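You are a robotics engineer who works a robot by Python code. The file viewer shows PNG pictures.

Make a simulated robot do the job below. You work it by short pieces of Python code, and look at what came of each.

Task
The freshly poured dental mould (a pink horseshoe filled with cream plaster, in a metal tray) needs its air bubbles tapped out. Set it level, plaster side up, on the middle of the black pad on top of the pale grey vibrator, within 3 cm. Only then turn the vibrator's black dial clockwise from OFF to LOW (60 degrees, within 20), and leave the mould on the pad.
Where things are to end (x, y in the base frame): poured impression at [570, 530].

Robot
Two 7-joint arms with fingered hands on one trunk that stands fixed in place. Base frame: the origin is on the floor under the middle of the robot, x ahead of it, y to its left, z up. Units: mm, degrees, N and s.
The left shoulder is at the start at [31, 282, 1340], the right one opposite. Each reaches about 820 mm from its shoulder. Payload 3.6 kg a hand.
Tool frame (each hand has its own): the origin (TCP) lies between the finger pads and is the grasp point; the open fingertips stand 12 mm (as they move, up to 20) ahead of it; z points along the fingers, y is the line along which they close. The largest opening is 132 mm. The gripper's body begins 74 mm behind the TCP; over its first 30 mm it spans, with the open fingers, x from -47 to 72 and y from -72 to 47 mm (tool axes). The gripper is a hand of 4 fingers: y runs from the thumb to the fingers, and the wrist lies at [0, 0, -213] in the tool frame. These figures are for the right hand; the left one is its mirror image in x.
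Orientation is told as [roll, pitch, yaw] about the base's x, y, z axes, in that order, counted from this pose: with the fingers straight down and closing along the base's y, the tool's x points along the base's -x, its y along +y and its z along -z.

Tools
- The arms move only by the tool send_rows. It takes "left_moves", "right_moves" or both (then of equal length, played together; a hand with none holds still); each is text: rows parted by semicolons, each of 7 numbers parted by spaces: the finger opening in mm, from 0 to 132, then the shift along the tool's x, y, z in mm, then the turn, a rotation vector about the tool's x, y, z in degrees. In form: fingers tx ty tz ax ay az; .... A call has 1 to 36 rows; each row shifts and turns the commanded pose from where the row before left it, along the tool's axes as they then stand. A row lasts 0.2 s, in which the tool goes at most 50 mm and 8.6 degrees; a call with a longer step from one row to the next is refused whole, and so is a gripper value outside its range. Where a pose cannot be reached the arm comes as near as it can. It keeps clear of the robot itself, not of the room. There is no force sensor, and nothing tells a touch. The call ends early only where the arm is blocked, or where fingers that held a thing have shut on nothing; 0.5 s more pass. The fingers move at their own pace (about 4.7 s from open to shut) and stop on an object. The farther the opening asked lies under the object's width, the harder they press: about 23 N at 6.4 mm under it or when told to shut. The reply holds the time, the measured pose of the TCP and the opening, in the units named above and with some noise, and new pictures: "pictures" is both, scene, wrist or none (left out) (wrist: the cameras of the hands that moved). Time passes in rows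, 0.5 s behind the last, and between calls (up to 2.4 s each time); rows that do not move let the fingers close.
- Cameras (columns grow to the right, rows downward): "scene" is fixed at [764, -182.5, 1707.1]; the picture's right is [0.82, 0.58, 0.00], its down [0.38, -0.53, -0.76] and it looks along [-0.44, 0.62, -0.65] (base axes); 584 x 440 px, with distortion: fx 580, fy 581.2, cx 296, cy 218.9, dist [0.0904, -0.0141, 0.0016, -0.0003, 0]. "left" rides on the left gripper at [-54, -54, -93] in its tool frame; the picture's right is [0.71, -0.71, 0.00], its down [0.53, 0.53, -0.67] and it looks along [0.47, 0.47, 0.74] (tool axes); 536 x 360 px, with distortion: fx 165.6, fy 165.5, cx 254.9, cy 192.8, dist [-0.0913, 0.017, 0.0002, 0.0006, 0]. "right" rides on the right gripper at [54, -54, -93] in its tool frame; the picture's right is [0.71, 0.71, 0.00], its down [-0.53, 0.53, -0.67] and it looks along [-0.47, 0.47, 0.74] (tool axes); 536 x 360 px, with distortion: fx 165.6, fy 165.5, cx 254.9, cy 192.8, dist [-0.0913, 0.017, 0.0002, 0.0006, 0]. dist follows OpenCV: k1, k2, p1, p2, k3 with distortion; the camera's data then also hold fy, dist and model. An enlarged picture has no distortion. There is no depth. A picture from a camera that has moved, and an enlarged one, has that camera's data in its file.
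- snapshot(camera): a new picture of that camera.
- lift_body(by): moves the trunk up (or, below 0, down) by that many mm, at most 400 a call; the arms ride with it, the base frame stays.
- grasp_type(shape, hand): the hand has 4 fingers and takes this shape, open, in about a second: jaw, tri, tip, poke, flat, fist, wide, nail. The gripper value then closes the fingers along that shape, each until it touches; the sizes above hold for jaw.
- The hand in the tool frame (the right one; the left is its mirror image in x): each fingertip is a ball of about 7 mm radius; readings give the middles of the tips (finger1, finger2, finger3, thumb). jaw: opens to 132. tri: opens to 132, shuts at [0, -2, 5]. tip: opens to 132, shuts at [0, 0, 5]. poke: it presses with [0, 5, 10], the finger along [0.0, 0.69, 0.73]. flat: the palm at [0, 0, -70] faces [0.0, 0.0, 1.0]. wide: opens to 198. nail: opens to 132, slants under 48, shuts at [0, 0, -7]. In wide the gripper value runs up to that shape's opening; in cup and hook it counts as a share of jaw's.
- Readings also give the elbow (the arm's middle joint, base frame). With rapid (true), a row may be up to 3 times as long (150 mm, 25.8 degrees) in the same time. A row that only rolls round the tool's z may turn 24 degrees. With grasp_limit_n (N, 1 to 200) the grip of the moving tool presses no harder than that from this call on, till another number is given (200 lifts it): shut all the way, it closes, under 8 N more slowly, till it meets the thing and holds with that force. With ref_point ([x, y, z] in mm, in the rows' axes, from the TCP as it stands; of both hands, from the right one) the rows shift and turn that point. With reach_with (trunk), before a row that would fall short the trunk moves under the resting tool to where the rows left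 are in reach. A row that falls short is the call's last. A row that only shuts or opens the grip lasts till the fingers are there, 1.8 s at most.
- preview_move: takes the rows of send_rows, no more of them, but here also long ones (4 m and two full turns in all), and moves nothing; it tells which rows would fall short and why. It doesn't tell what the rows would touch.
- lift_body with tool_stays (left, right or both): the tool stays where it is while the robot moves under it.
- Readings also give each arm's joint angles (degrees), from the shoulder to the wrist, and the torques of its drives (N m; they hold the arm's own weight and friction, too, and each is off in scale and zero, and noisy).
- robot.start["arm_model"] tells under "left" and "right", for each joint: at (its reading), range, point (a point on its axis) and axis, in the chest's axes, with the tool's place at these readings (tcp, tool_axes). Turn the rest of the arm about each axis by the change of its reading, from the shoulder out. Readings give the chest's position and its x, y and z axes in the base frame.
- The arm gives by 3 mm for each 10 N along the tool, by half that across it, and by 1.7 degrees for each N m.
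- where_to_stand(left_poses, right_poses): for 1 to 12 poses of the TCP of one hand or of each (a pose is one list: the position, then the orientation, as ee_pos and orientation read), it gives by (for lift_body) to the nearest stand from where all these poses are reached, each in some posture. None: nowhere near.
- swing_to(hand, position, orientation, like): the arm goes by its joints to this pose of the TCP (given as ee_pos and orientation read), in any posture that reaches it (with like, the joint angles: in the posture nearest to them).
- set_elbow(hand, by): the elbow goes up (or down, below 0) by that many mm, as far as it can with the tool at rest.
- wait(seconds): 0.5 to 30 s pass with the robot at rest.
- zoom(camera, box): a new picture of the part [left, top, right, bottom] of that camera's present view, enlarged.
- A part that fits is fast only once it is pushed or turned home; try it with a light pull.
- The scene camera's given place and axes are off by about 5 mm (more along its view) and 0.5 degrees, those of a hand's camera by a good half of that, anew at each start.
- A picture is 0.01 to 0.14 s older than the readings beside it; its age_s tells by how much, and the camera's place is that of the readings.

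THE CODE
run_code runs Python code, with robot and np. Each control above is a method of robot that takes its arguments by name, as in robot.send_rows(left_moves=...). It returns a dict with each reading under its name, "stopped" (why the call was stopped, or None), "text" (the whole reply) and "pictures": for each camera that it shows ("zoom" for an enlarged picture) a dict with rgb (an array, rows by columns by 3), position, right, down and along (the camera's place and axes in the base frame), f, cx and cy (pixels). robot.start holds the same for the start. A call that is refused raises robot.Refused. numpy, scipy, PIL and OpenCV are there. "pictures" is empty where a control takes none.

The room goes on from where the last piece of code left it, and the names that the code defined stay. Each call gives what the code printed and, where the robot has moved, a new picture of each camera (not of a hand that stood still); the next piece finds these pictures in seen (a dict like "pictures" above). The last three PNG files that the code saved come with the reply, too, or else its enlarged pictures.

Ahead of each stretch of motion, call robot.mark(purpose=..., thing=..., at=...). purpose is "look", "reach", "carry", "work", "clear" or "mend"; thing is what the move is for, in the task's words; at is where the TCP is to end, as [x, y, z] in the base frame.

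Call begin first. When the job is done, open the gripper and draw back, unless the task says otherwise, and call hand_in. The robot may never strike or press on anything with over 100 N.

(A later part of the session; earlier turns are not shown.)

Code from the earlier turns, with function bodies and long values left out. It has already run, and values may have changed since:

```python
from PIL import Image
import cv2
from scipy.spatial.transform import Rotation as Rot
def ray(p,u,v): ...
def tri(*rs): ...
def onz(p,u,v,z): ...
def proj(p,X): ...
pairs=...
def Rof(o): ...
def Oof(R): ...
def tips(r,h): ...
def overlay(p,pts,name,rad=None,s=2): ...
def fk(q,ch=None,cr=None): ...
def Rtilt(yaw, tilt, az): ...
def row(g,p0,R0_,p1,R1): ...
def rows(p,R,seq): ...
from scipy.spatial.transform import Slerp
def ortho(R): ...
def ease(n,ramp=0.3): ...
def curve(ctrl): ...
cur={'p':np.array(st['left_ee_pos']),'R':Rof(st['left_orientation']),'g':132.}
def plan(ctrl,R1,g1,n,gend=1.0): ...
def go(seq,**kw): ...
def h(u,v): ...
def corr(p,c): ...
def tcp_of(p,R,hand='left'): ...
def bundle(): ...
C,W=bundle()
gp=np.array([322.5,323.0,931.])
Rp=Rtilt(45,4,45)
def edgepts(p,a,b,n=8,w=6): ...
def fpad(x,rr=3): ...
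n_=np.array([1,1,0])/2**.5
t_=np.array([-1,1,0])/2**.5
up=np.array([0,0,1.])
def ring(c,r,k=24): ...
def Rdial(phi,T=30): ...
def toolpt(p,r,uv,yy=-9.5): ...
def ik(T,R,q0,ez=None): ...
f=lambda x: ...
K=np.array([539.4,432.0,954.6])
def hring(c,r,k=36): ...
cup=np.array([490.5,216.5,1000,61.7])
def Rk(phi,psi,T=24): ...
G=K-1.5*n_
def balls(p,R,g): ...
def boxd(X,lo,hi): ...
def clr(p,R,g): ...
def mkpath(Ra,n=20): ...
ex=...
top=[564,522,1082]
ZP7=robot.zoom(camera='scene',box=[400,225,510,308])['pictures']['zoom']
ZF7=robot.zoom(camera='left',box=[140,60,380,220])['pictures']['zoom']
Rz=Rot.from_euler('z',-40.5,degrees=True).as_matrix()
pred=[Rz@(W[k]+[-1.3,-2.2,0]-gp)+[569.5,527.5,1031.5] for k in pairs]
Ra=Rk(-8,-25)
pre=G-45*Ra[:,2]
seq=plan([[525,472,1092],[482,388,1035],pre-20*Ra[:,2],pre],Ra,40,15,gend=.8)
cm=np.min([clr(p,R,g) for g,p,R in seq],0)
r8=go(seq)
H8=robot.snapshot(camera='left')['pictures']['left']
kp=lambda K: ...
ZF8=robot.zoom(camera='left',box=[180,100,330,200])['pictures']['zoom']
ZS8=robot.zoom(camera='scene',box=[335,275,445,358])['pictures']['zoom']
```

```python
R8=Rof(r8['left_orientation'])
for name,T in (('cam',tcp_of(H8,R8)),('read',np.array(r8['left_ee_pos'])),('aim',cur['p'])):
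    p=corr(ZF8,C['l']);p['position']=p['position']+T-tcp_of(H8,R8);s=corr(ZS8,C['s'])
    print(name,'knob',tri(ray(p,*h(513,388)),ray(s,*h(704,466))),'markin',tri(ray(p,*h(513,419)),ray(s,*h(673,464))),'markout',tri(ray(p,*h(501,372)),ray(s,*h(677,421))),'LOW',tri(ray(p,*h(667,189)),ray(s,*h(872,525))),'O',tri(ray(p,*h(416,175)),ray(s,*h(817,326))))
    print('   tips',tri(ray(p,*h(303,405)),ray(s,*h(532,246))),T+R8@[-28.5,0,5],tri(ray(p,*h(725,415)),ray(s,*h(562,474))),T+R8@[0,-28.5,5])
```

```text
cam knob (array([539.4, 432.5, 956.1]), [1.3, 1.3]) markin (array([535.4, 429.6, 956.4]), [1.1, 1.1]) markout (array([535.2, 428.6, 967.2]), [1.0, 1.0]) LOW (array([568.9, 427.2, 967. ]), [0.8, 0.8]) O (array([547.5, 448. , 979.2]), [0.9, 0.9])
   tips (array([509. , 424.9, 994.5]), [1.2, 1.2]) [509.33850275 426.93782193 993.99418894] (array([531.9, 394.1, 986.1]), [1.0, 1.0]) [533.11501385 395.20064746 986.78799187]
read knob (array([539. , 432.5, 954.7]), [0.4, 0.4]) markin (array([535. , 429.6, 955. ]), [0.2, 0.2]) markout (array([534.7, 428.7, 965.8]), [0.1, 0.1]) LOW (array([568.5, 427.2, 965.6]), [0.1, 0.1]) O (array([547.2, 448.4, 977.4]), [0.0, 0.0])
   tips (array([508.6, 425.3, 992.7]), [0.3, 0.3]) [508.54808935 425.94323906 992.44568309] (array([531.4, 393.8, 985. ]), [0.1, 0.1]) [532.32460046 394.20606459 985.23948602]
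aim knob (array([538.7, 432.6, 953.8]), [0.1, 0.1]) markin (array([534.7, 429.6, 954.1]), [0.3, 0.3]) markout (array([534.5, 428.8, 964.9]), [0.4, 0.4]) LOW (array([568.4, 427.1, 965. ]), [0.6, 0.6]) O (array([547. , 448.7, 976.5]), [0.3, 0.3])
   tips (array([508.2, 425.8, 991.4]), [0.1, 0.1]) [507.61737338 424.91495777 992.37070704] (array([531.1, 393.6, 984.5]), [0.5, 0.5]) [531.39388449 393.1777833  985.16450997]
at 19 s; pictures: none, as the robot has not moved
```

```python
K=np.array([539.0,432.5,954.7]);G=K-2.2*n_
tg=G-5*Ra[:,2]
robot.mark(purpose='reach',thing="vibrator's black dial",at=tg.round(1).tolist())
r9=go(plan([tg],Ra,36,6))
ZF9=robot.zoom(camera='left',box=[180,110,330,210])['pictures']['zoom'];print(tcp_of(ZF9,Rof(r9['left_orientation'])))
overlay(corr(ZF9,C['l']),[K-5*n_],'a.png')
ZS9=robot.zoom(camera='scene',box=[335,275,445,358])['pictures']['zoom']
overlay(corr(ZS9,C['s']),tips(r9,'left'),'b.png',7)
```

```text
stopped None | aim [534.  427.9 956.7] [-51.6 -49.6 100.4]
  clock 20.4
  left_ee_pos [532.7, 427.9, 956.3]
  left_orientation [-51.2, -49.5, 100.0]
  left_grip_width 36.7
  left_shape jaw
  left_fingertips [[-24.7, -0.2, 4.9], [-0.1, 24.9, 4.8], [24.6, 0.0, 4.6], [0.2, -24.6, 4.9]]
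  left_joint angles [71.1, 46.3, -122.2, 90.7, -164.5, 80.9, 91.3]
  left_joint torques [10.91, 6.13, 1.54, 1.22, -0.35, 0.31, -0.1]
  left_elbow [305.1, 432.3, 1287.1]
  left joints allow a turn about the tool's z of [280.0, -80.0]
  chest position [0.7, -0.1, 1338.0]
[533.89300829 429.32644454 957.86050788]
at 20 s; pictures: scene, left, a.png, b.png
```

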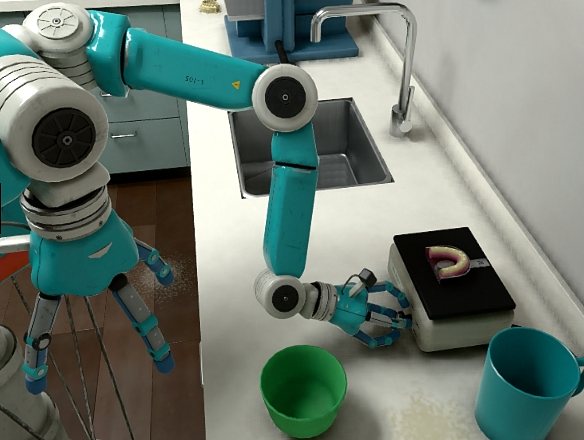

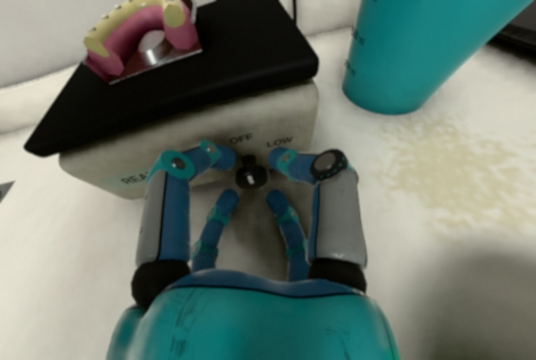

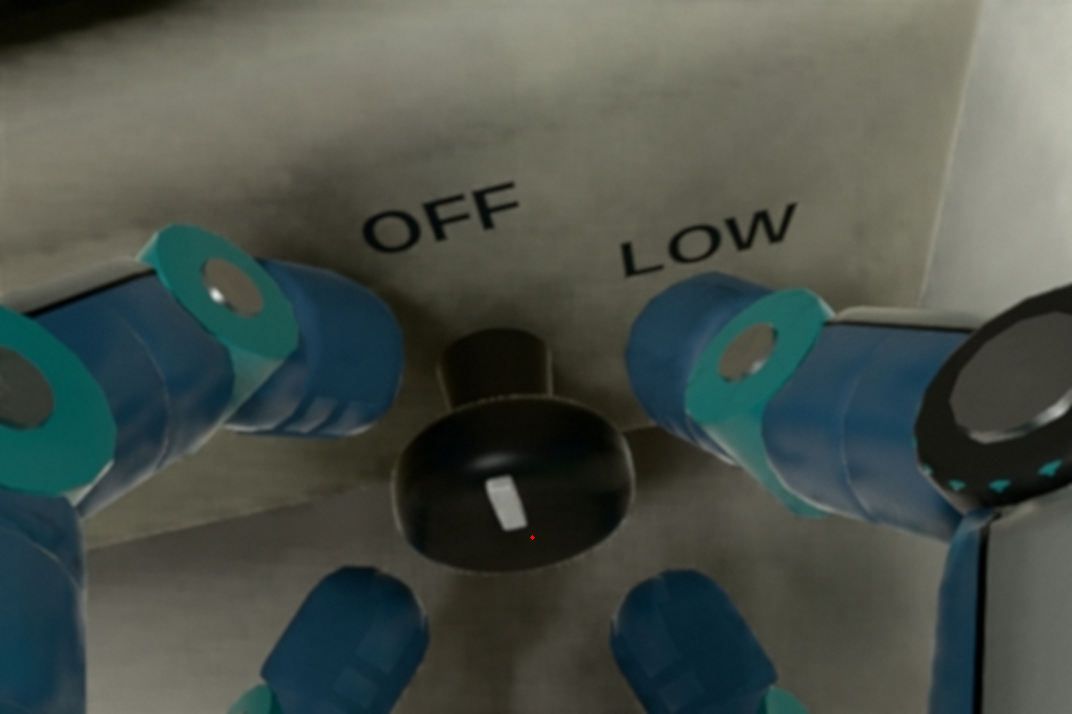

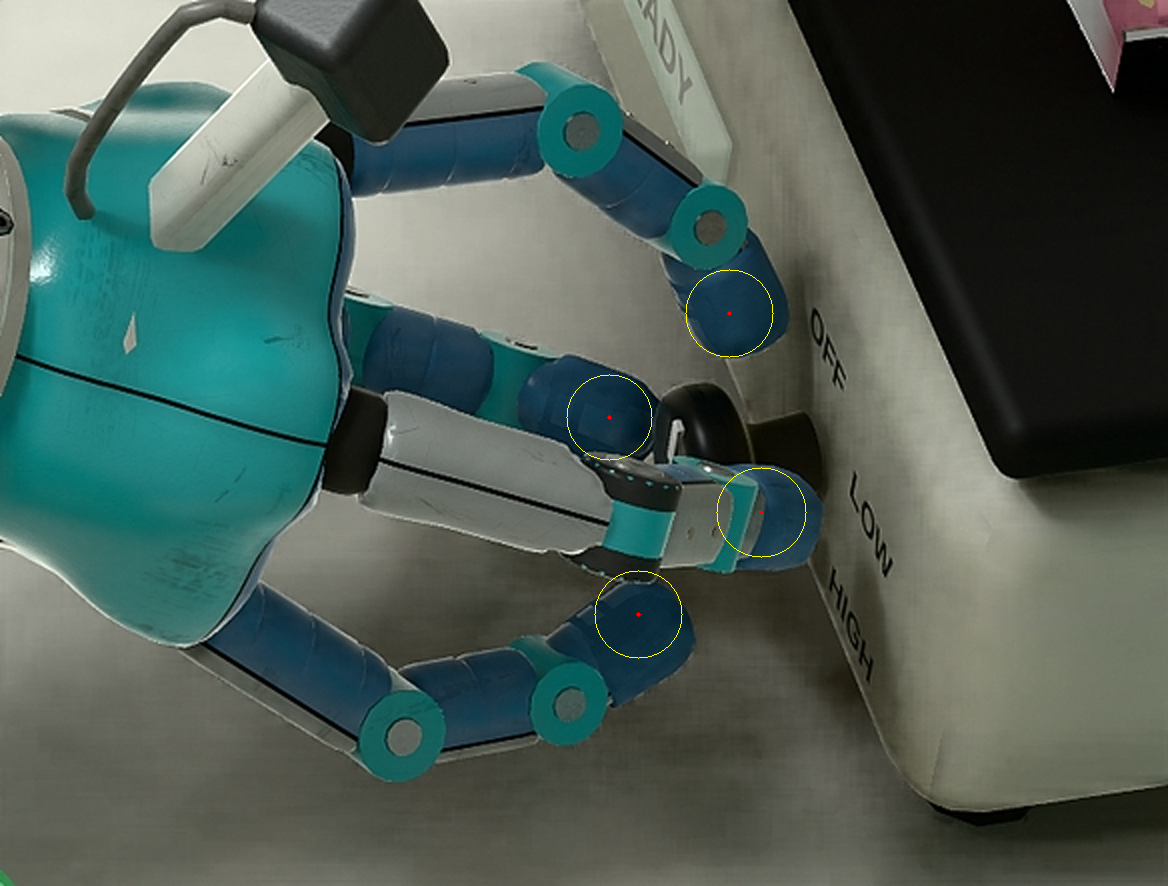

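```python
robot.mark(purpose='reach',thing="vibrator's black dial",at=tg.round(1).tolist())
r10=go([(16,cur['p'],cur['R'])],grasp_limit_n=12)
def dial_angle(p,name=None):
    p=corr(p,C['l']);s=12;N=480
    a=(np.arange(N)-N/2)/s;U,V=np.meshgrid(a,a)
    X=(K-5.3*n_)+U[...,None]*(-t_)+V[...,None]*(-up);d=X-p['position']
    mx=(p['cx']+p['f']*(d@p['right'])/(d@p['along'])).astype('f4');my=(p['cy']+p['f']*(d@p['down'])/(d@p['along'])).astype('f4')
    im=cv2.remap(np.ascontiguousarray(p['rgb']),mx,my,cv2.INTER_LINEAR)
    if name: Image.fromarray(im).save(name)
    g=im.min(2)*(U**2+V**2<12.5**2);m=(g>0.65*g.max()).astype('u1')
    k,lab,stt,_=cv2.connectedComponentsWithStats(m);i=1+np.argmax(stt[1:,4])
    Q=np.c_[U[lab==i],-V[lab==i]];c=Q.mean(0);v=np.linalg.svd(Q-c,full_matrices=False)[2][0]
    if v@c<0:v=-v
    return round(float(np.degrees(np.arctan2(v[0],v[1]))),1),c.round(1)
ZF10=robot.zoom(camera='left',box=[180,110,330,210])['pictures']['zoom']
print(dial_angle(ZF8),dial_angle(ZF9),dial_angle(ZF10))
overlay(ZF10,[],'a.png')
overlay(robot.zoom(camera='scene',box=[335,275,445,358])['pictures']['zoom'],[],'b.png')
turn=[(16,G-5*Rk(-8+8*s,-25+55*s)[:,2],Rk(-8+8*s,-25+55*s)) for s in ease(12,.25)]
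print(robot.preview_move(left_moves=rows(cur['p'],cur['R'],turn))['text'])
print(np.min([clr(p,R,26) for g,p,R in turn],0))
```

```text
stopped None | aim [534.  427.9 956.7] [-51.6 -49.6 100.4]
  clock 21.7
  left_ee_pos [534.6, 427.6, 956.9]
  left_orientation [-51.0, -49.5, 99.9]
  left_grip_width 22.2
  left_shape jaw
  left_fingertips [[-16.6, -0.1, 4.9], [0.2, 16.9, 3.2], [14.1, 0.1, 3.7], [-0.7, -16.8, 4.9]]
  left_joint angles [71.2, 46.3, -122.2, 90.6, -164.6, 80.6, 91.2]
  left_joint torques [10.42, 6.96, 1.05, 1.18, 0.13, 0.21, -0.09]
  left_elbow [305.1, 432.3, 1287.1]
  left joints allow a turn about the tool's z of [280.0, -80.0]
  chest position [0.9, -0.3, 1338.0]
(0.5, array([-0.6,  8.6])) (1.3, array([-1.1,  8. ])) (1.5, array([0.6, 7.2]))
every row is in reach
left fingertips at the last pose, as now bent (base frame): [[547.0, 430.0, 969.0], [528.0, 444.0, 963.0], [528.0, 432.0, 944.0], [544.0, 419.0, 948.0]]
[ 4.2  3.2 56.9 18.1 -2.1]
at 22 s; pictures: scene, left, a.png, b.png
```

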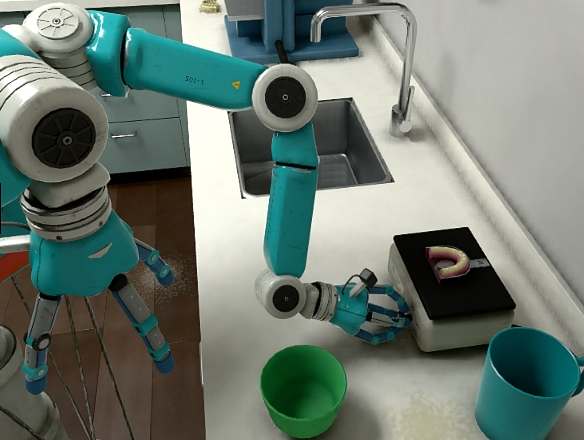

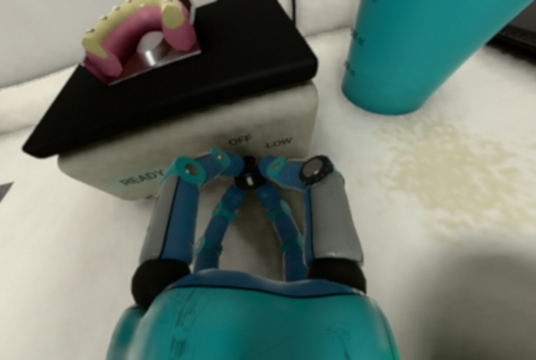

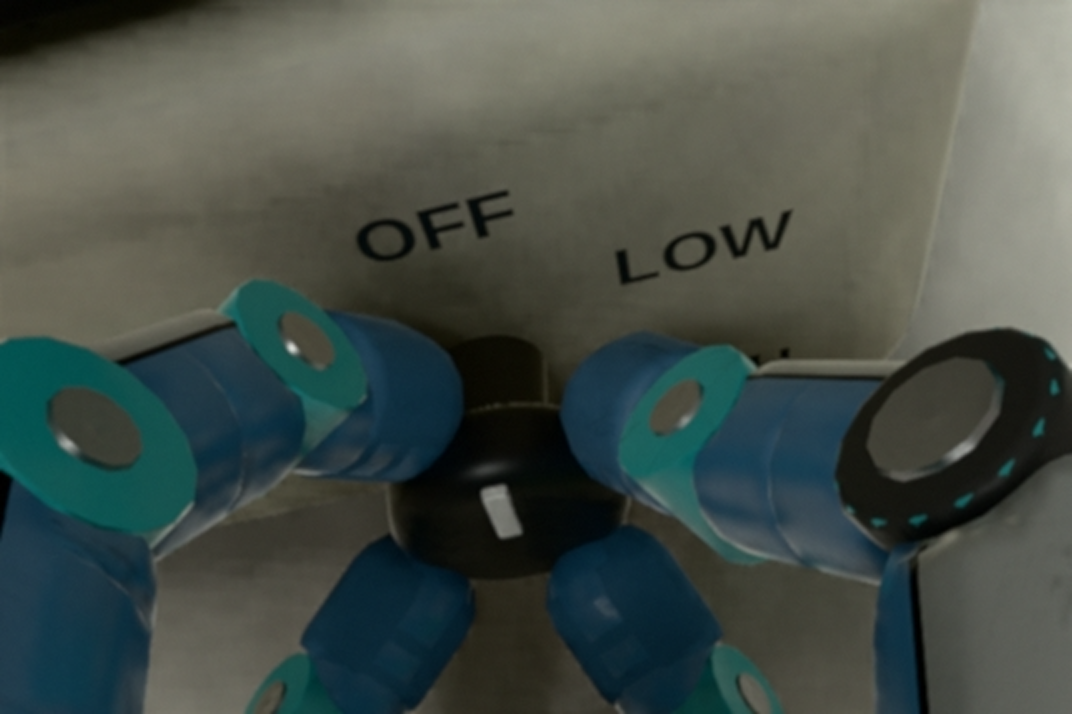

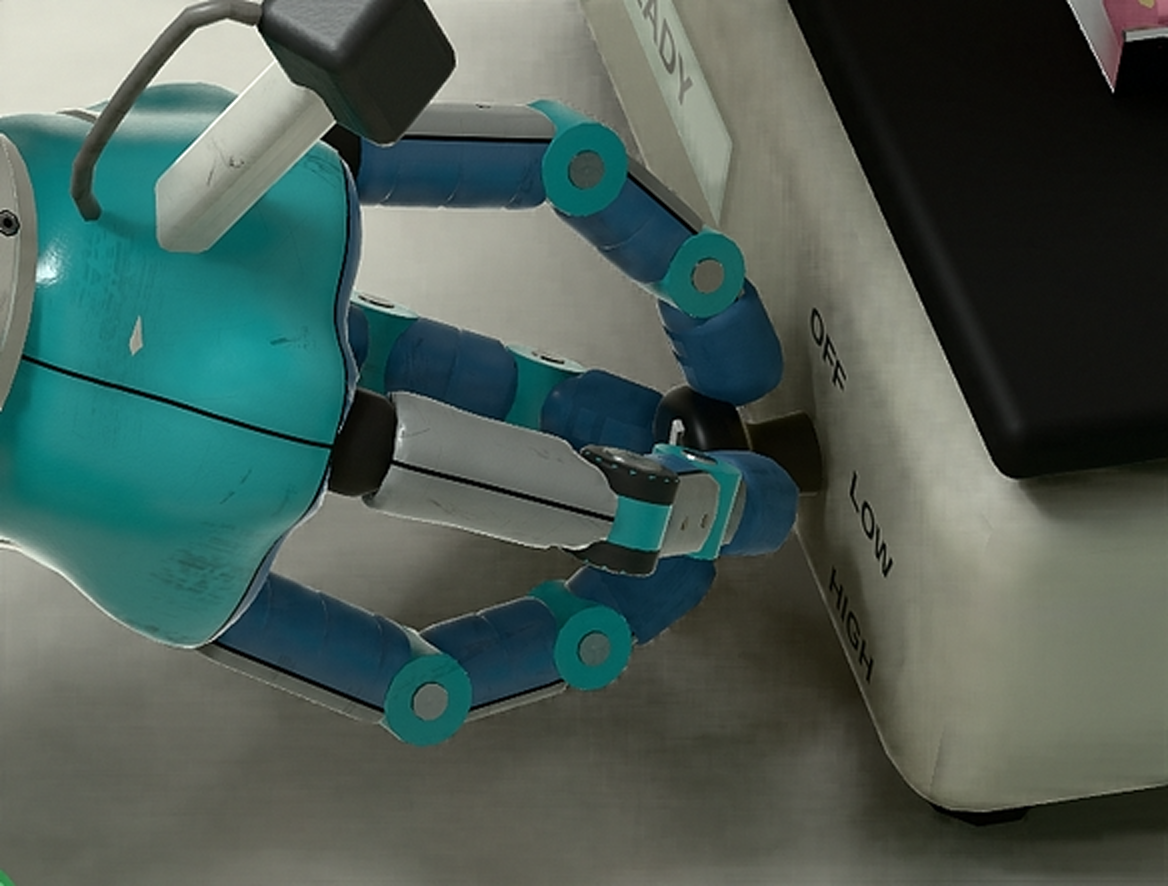

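```python
turn=[(16,G-5*Rk(-8+8*s,-25+54*s)[:,2],Rk(-8+8*s,-25+54*s)) for s in ease(12,.25)]
robot.mark(purpose='work',thing="vibrator's black dial",at=turn[-1][1].round(1).tolist())
r11=go(turn)
ZF11=robot.zoom(camera='left',box=[180,110,330,210])['pictures']['zoom']
print(dial_angle(ZF11,'c.png'))
overlay(ZF11,[],'a.png')
overlay(robot.zoom(camera='scene',box=[335,275,445,358])['pictures']['zoom'],[],'b.png')
```

```text
stopped None | aim [534.2 427.7 956.7] [ 47.4 -53.   -8.7]
  clock 24.6
  left_ee_pos [532.8, 425.8, 959.6]
  left_orientation [47.6, -53.1, -8.9]
  left_grip_width 20.7
  left_shape jaw
  left_fingertips [[-15.4, 0.3, 4.1], [-0.6, 15.2, 3.8], [13.1, 0.0, 4.1], [-0.2, -10.9, 2.9]]
  left_joint angles [80.5, 37.5, -137.6, 89.1, -151.3, 77.7, 39.9]
  left_joint torques [11.4, 5.41, 0.32, 0.07, -0.11, 0.08, -0.11]
  left_elbow [330.8, 382.5, 1312.2]
  left joints allow a turn about the tool's z of [210.0, -140.0]
  chest position [-0.2, -0.7, 1336.1]
(60.2, array([6.6, 4.6]))
at 25 s; pictures: scene, left, c.png, a.png, b.png
```

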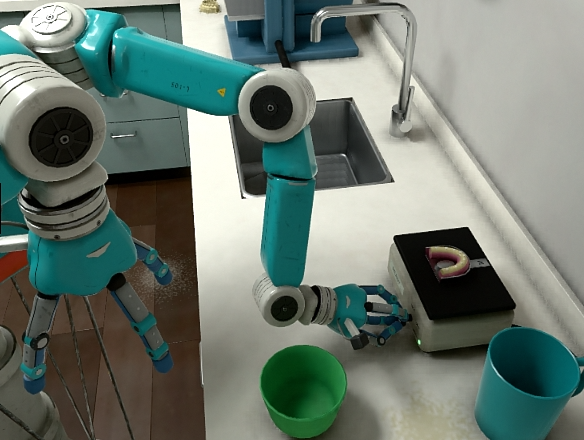

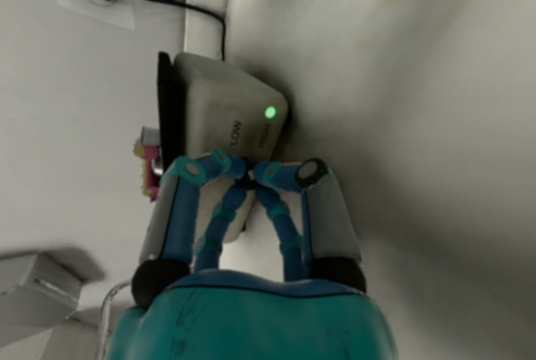

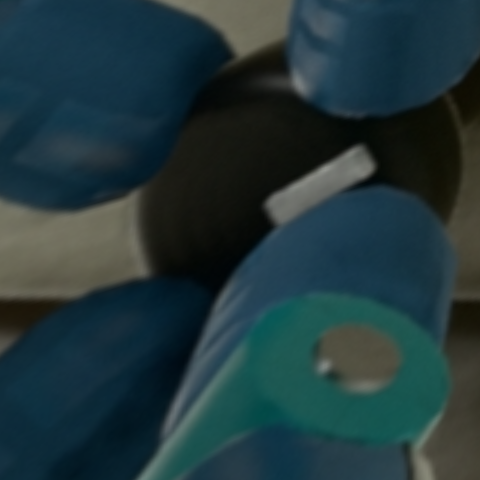

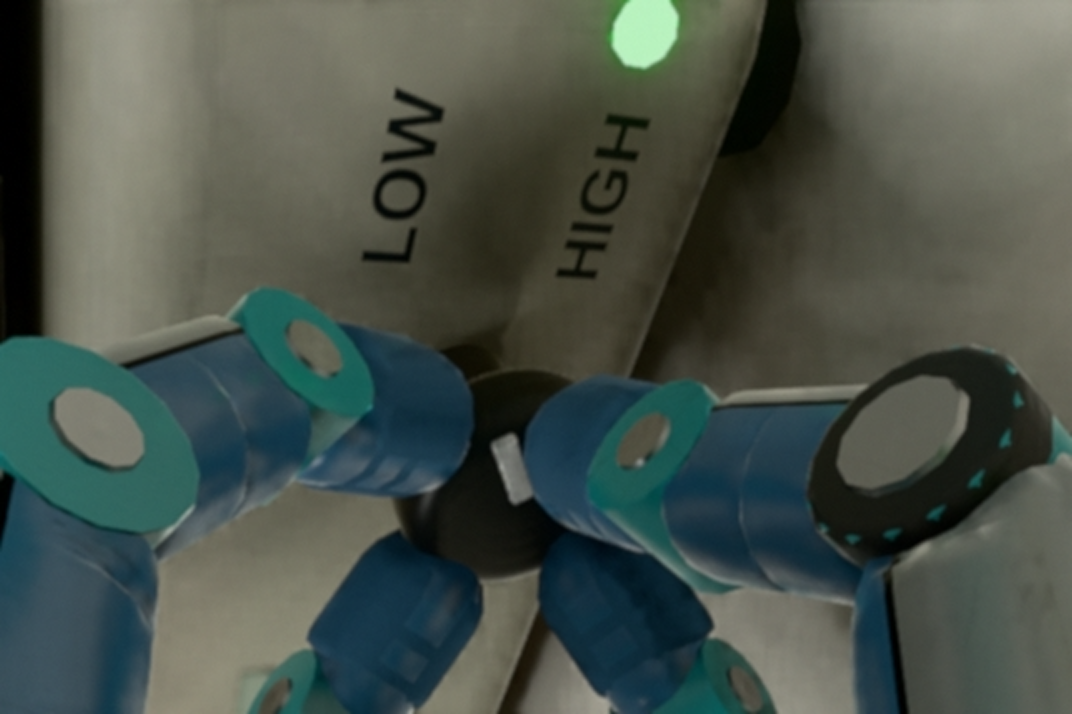

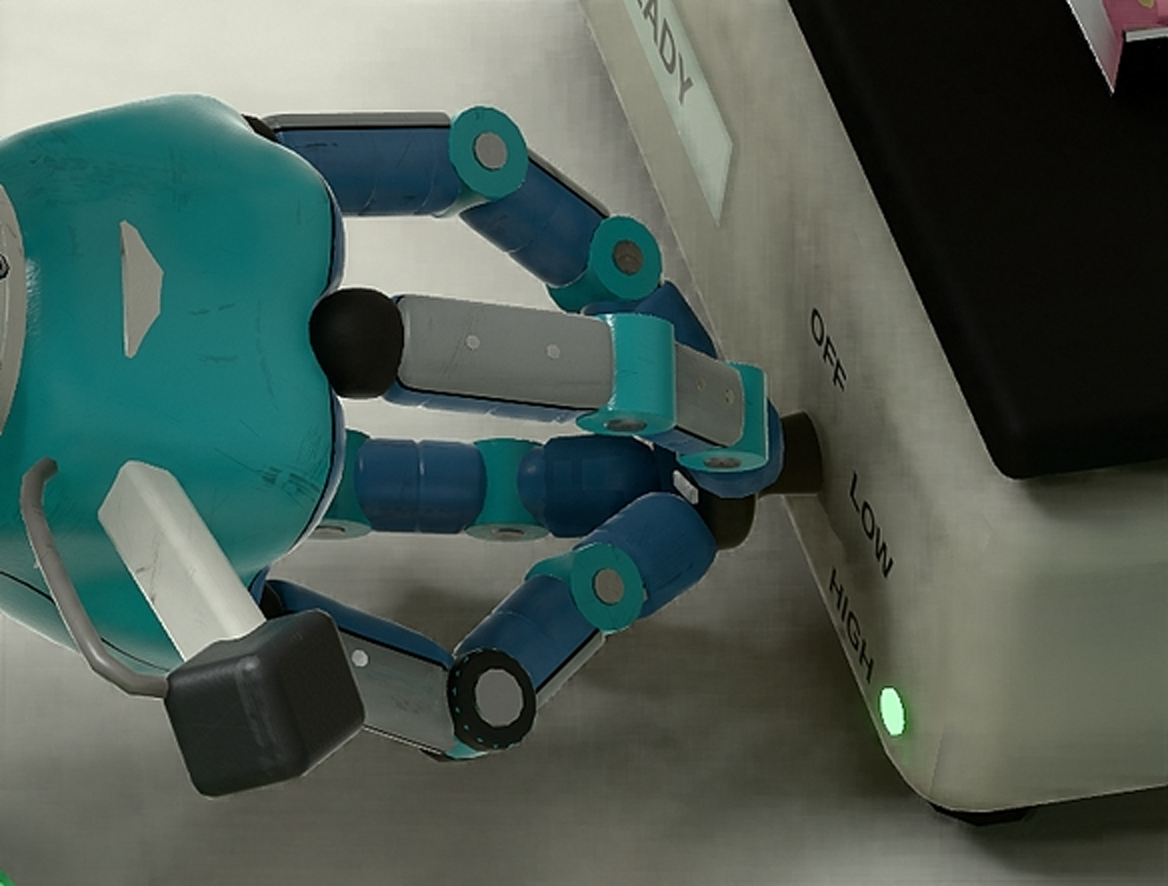

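```python
Rc=cur['R'];p0=cur['p'].copy();end=p0-75*n_+30*t_+[0,0,125]
g0=cur['g'];cur['g']=38
seq=[(38,p0,Rc)]+plan([p0-28*Rc[:,2],p0-50*n_+10*t_+[0,0,55],end],Rc,38,8)
for g,p,R in seq: print(p.round(),clr(p,R,g))
pv=robot.preview_move(left_moves=rows(p0,Rc,seq))['text'];print(pv)
cm=np.min([clr(p,R,g) for g,p,R in seq],0)
assert cm.min()>0 and cm[3]>12 and pv.startswith('every row')
robot.mark(purpose='clear',thing="vibrator's black dial",at=end.round(1).tolist())
r12=go(seq)
H12=robot.snapshot(camera='left')['pictures']['left'];u=proj(corr(H12,C['l']),K);print(u)
ZF12=robot.zoom(camera='left',box=[int(u[0]-45),int(u[1]-30),int(u[0]+45),int(u[1]+30)])['pictures']['zoom']
ZS12=robot.zoom(camera='scene',box=[380,290,450,345])['pictures']['zoom']
print(dial_angle(ZF12),dial_angle(ZS12))
ZP12=robot.zoom(camera='scene',box=[370,215,540,365])['pictures']['zoom']
overlay(ZF12,[],'a.png');overlay(ZS12,[],'b.png',s=1);overlay(corr(ZP12,C['s']),[[570,530,1014]],'c.png')
print('tray centre',Rz@(np.array([322.9,328.4,914])+[-1.3,-2.2,0]-gp)+[569.5,527.5,1031.5])
```

```text
[534. 428. 957.] [ 6.7  2.1 59.7 18.1  4. ]
[529. 423. 960.] [10.1  9.1 63.4 20.2  6.7]
[517. 412. 972.] [21.6 25.4 72.9 16.8 19.4]
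[504. 404. 991.] [40.5 40.3 83.2 29.  35.8]
[ 492.  401. 1012.] [62.2 52.7 92.4 43.7 52.8]
[ 482.  399. 1034.] [ 84.3  69.2 101.8  53.5  72.6]
[ 472.  397. 1056.] [106.4  86.5 114.5  65.5  94. ]
[ 463.  396. 1075.] [124.6  99.4 127.   79.  112.3]
[ 460.  396. 1082.] [131.7 104.6 132.3  84.8 119.5]
every row is in reach
left fingertips at the last pose, as now bent (base frame): [[471.0, 397.0, 1093.0], [455.0, 410.0, 1087.0], [454.0, 400.0, 1070.0], [466.0, 390.0, 1076.0]]
stopped None | aim [ 460.   395.9 1081.7] [ 47.4 -53.   -8.7]
  clock 30.1
  left_ee_pos [461.5, 398.5, 1084.2]
  left_orientation [47.3, -53.0, -8.7]
  left_grip_width 38.0
  left_shape jaw
  left_fingertips [[-26.3, -0.4, 5.0], [0.4, 26.7, 6.1], [25.3, -0.5, 5.1], [-0.2, -26.3, 4.9]]
  left_joint angles [97.7, 49.1, -137.0, 122.7, -147.1, 93.7, 41.2]
  left_joint torques [10.23, 3.38, 1.61, 1.16, -0.08, 0.33, -0.11]
  left_elbow [314.4, 410.1, 1417.0]
  left joints allow a turn about the tool's z of [220.0, -150.0]
  chest position [1.6, -0.1, 1335.4]
[322.93880427 120.42876045]
(57.5, array([4.6, 4.2])) (0.0, array([0., 0.]))
tray centre [ 570.89386839  530.51780233 1014.5       ]
at 30 s; pictures: scene, left, a.png, b.png, c.png
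```

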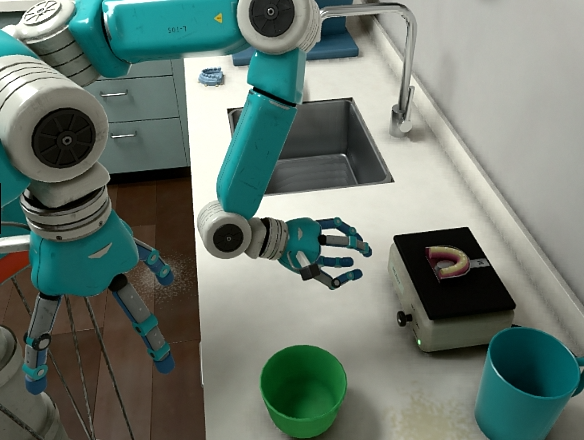

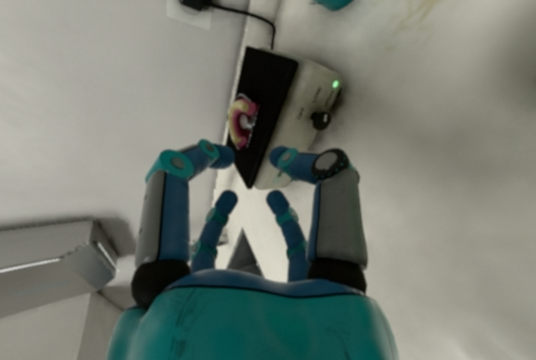

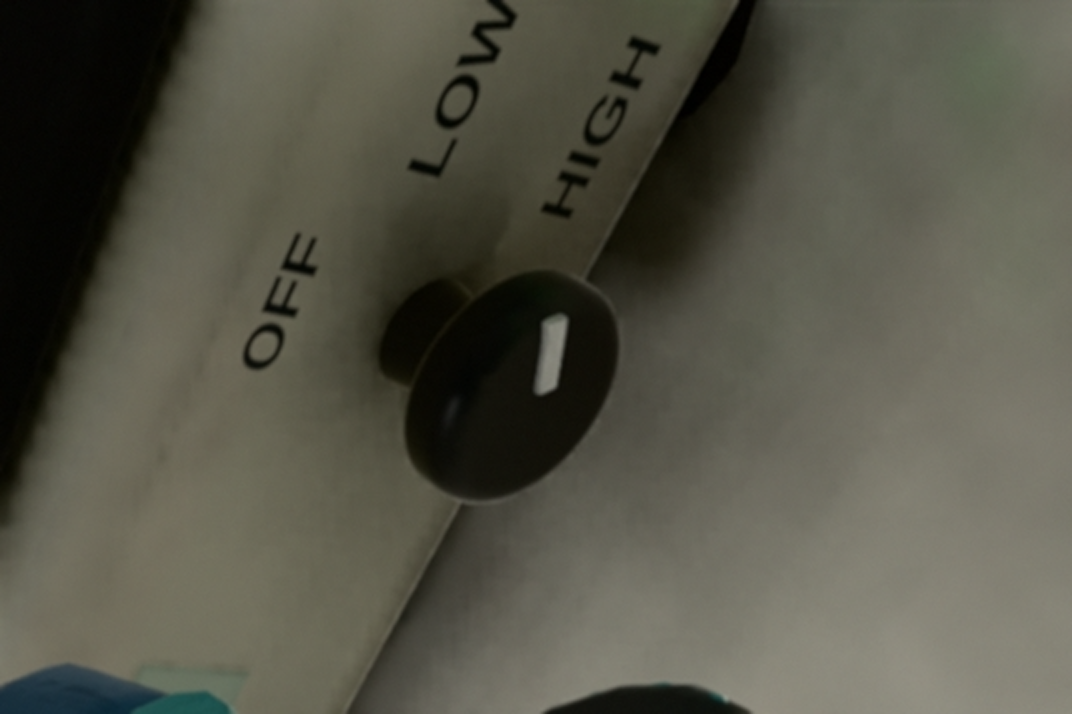

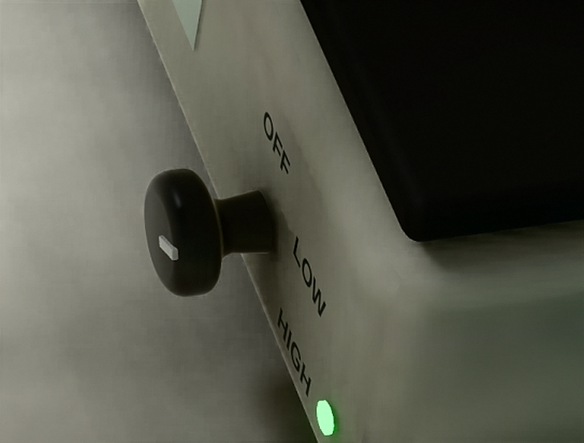

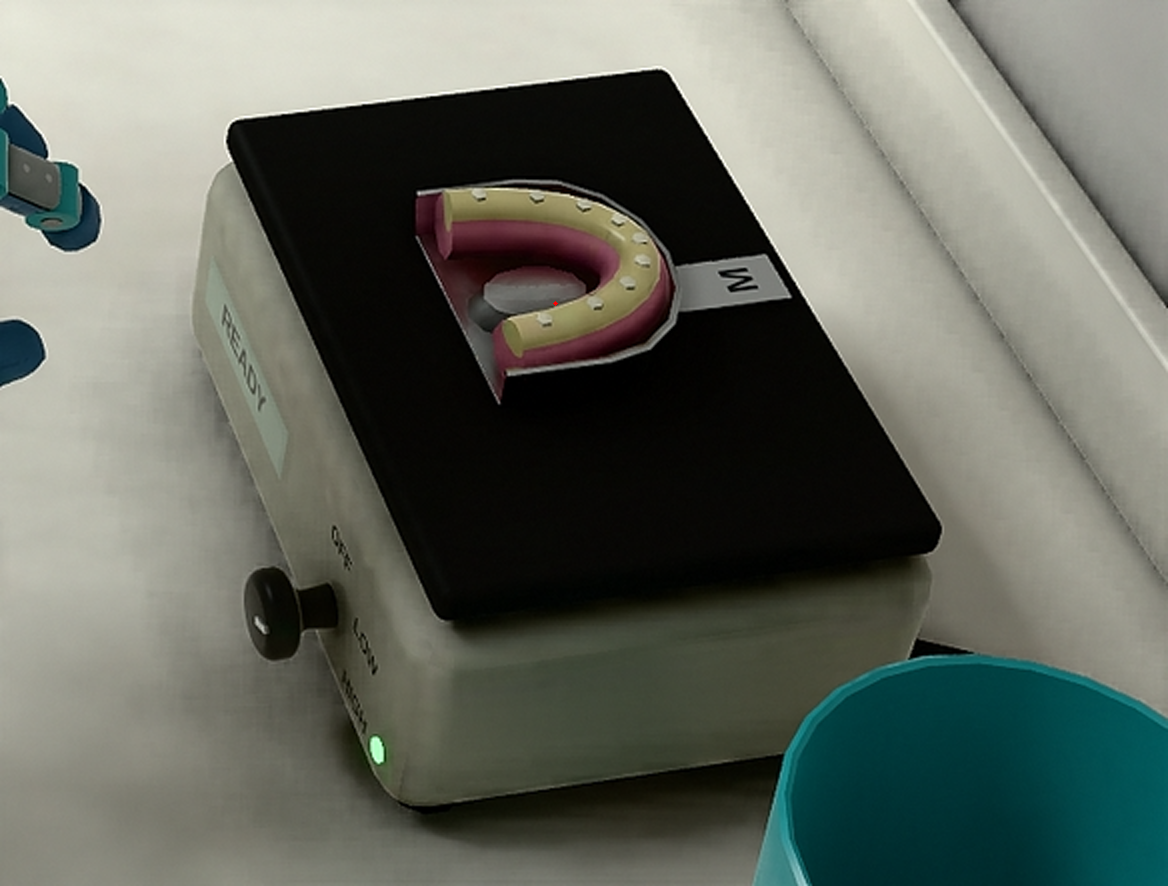

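Request:
hand_in()

```text
Handed in.
```

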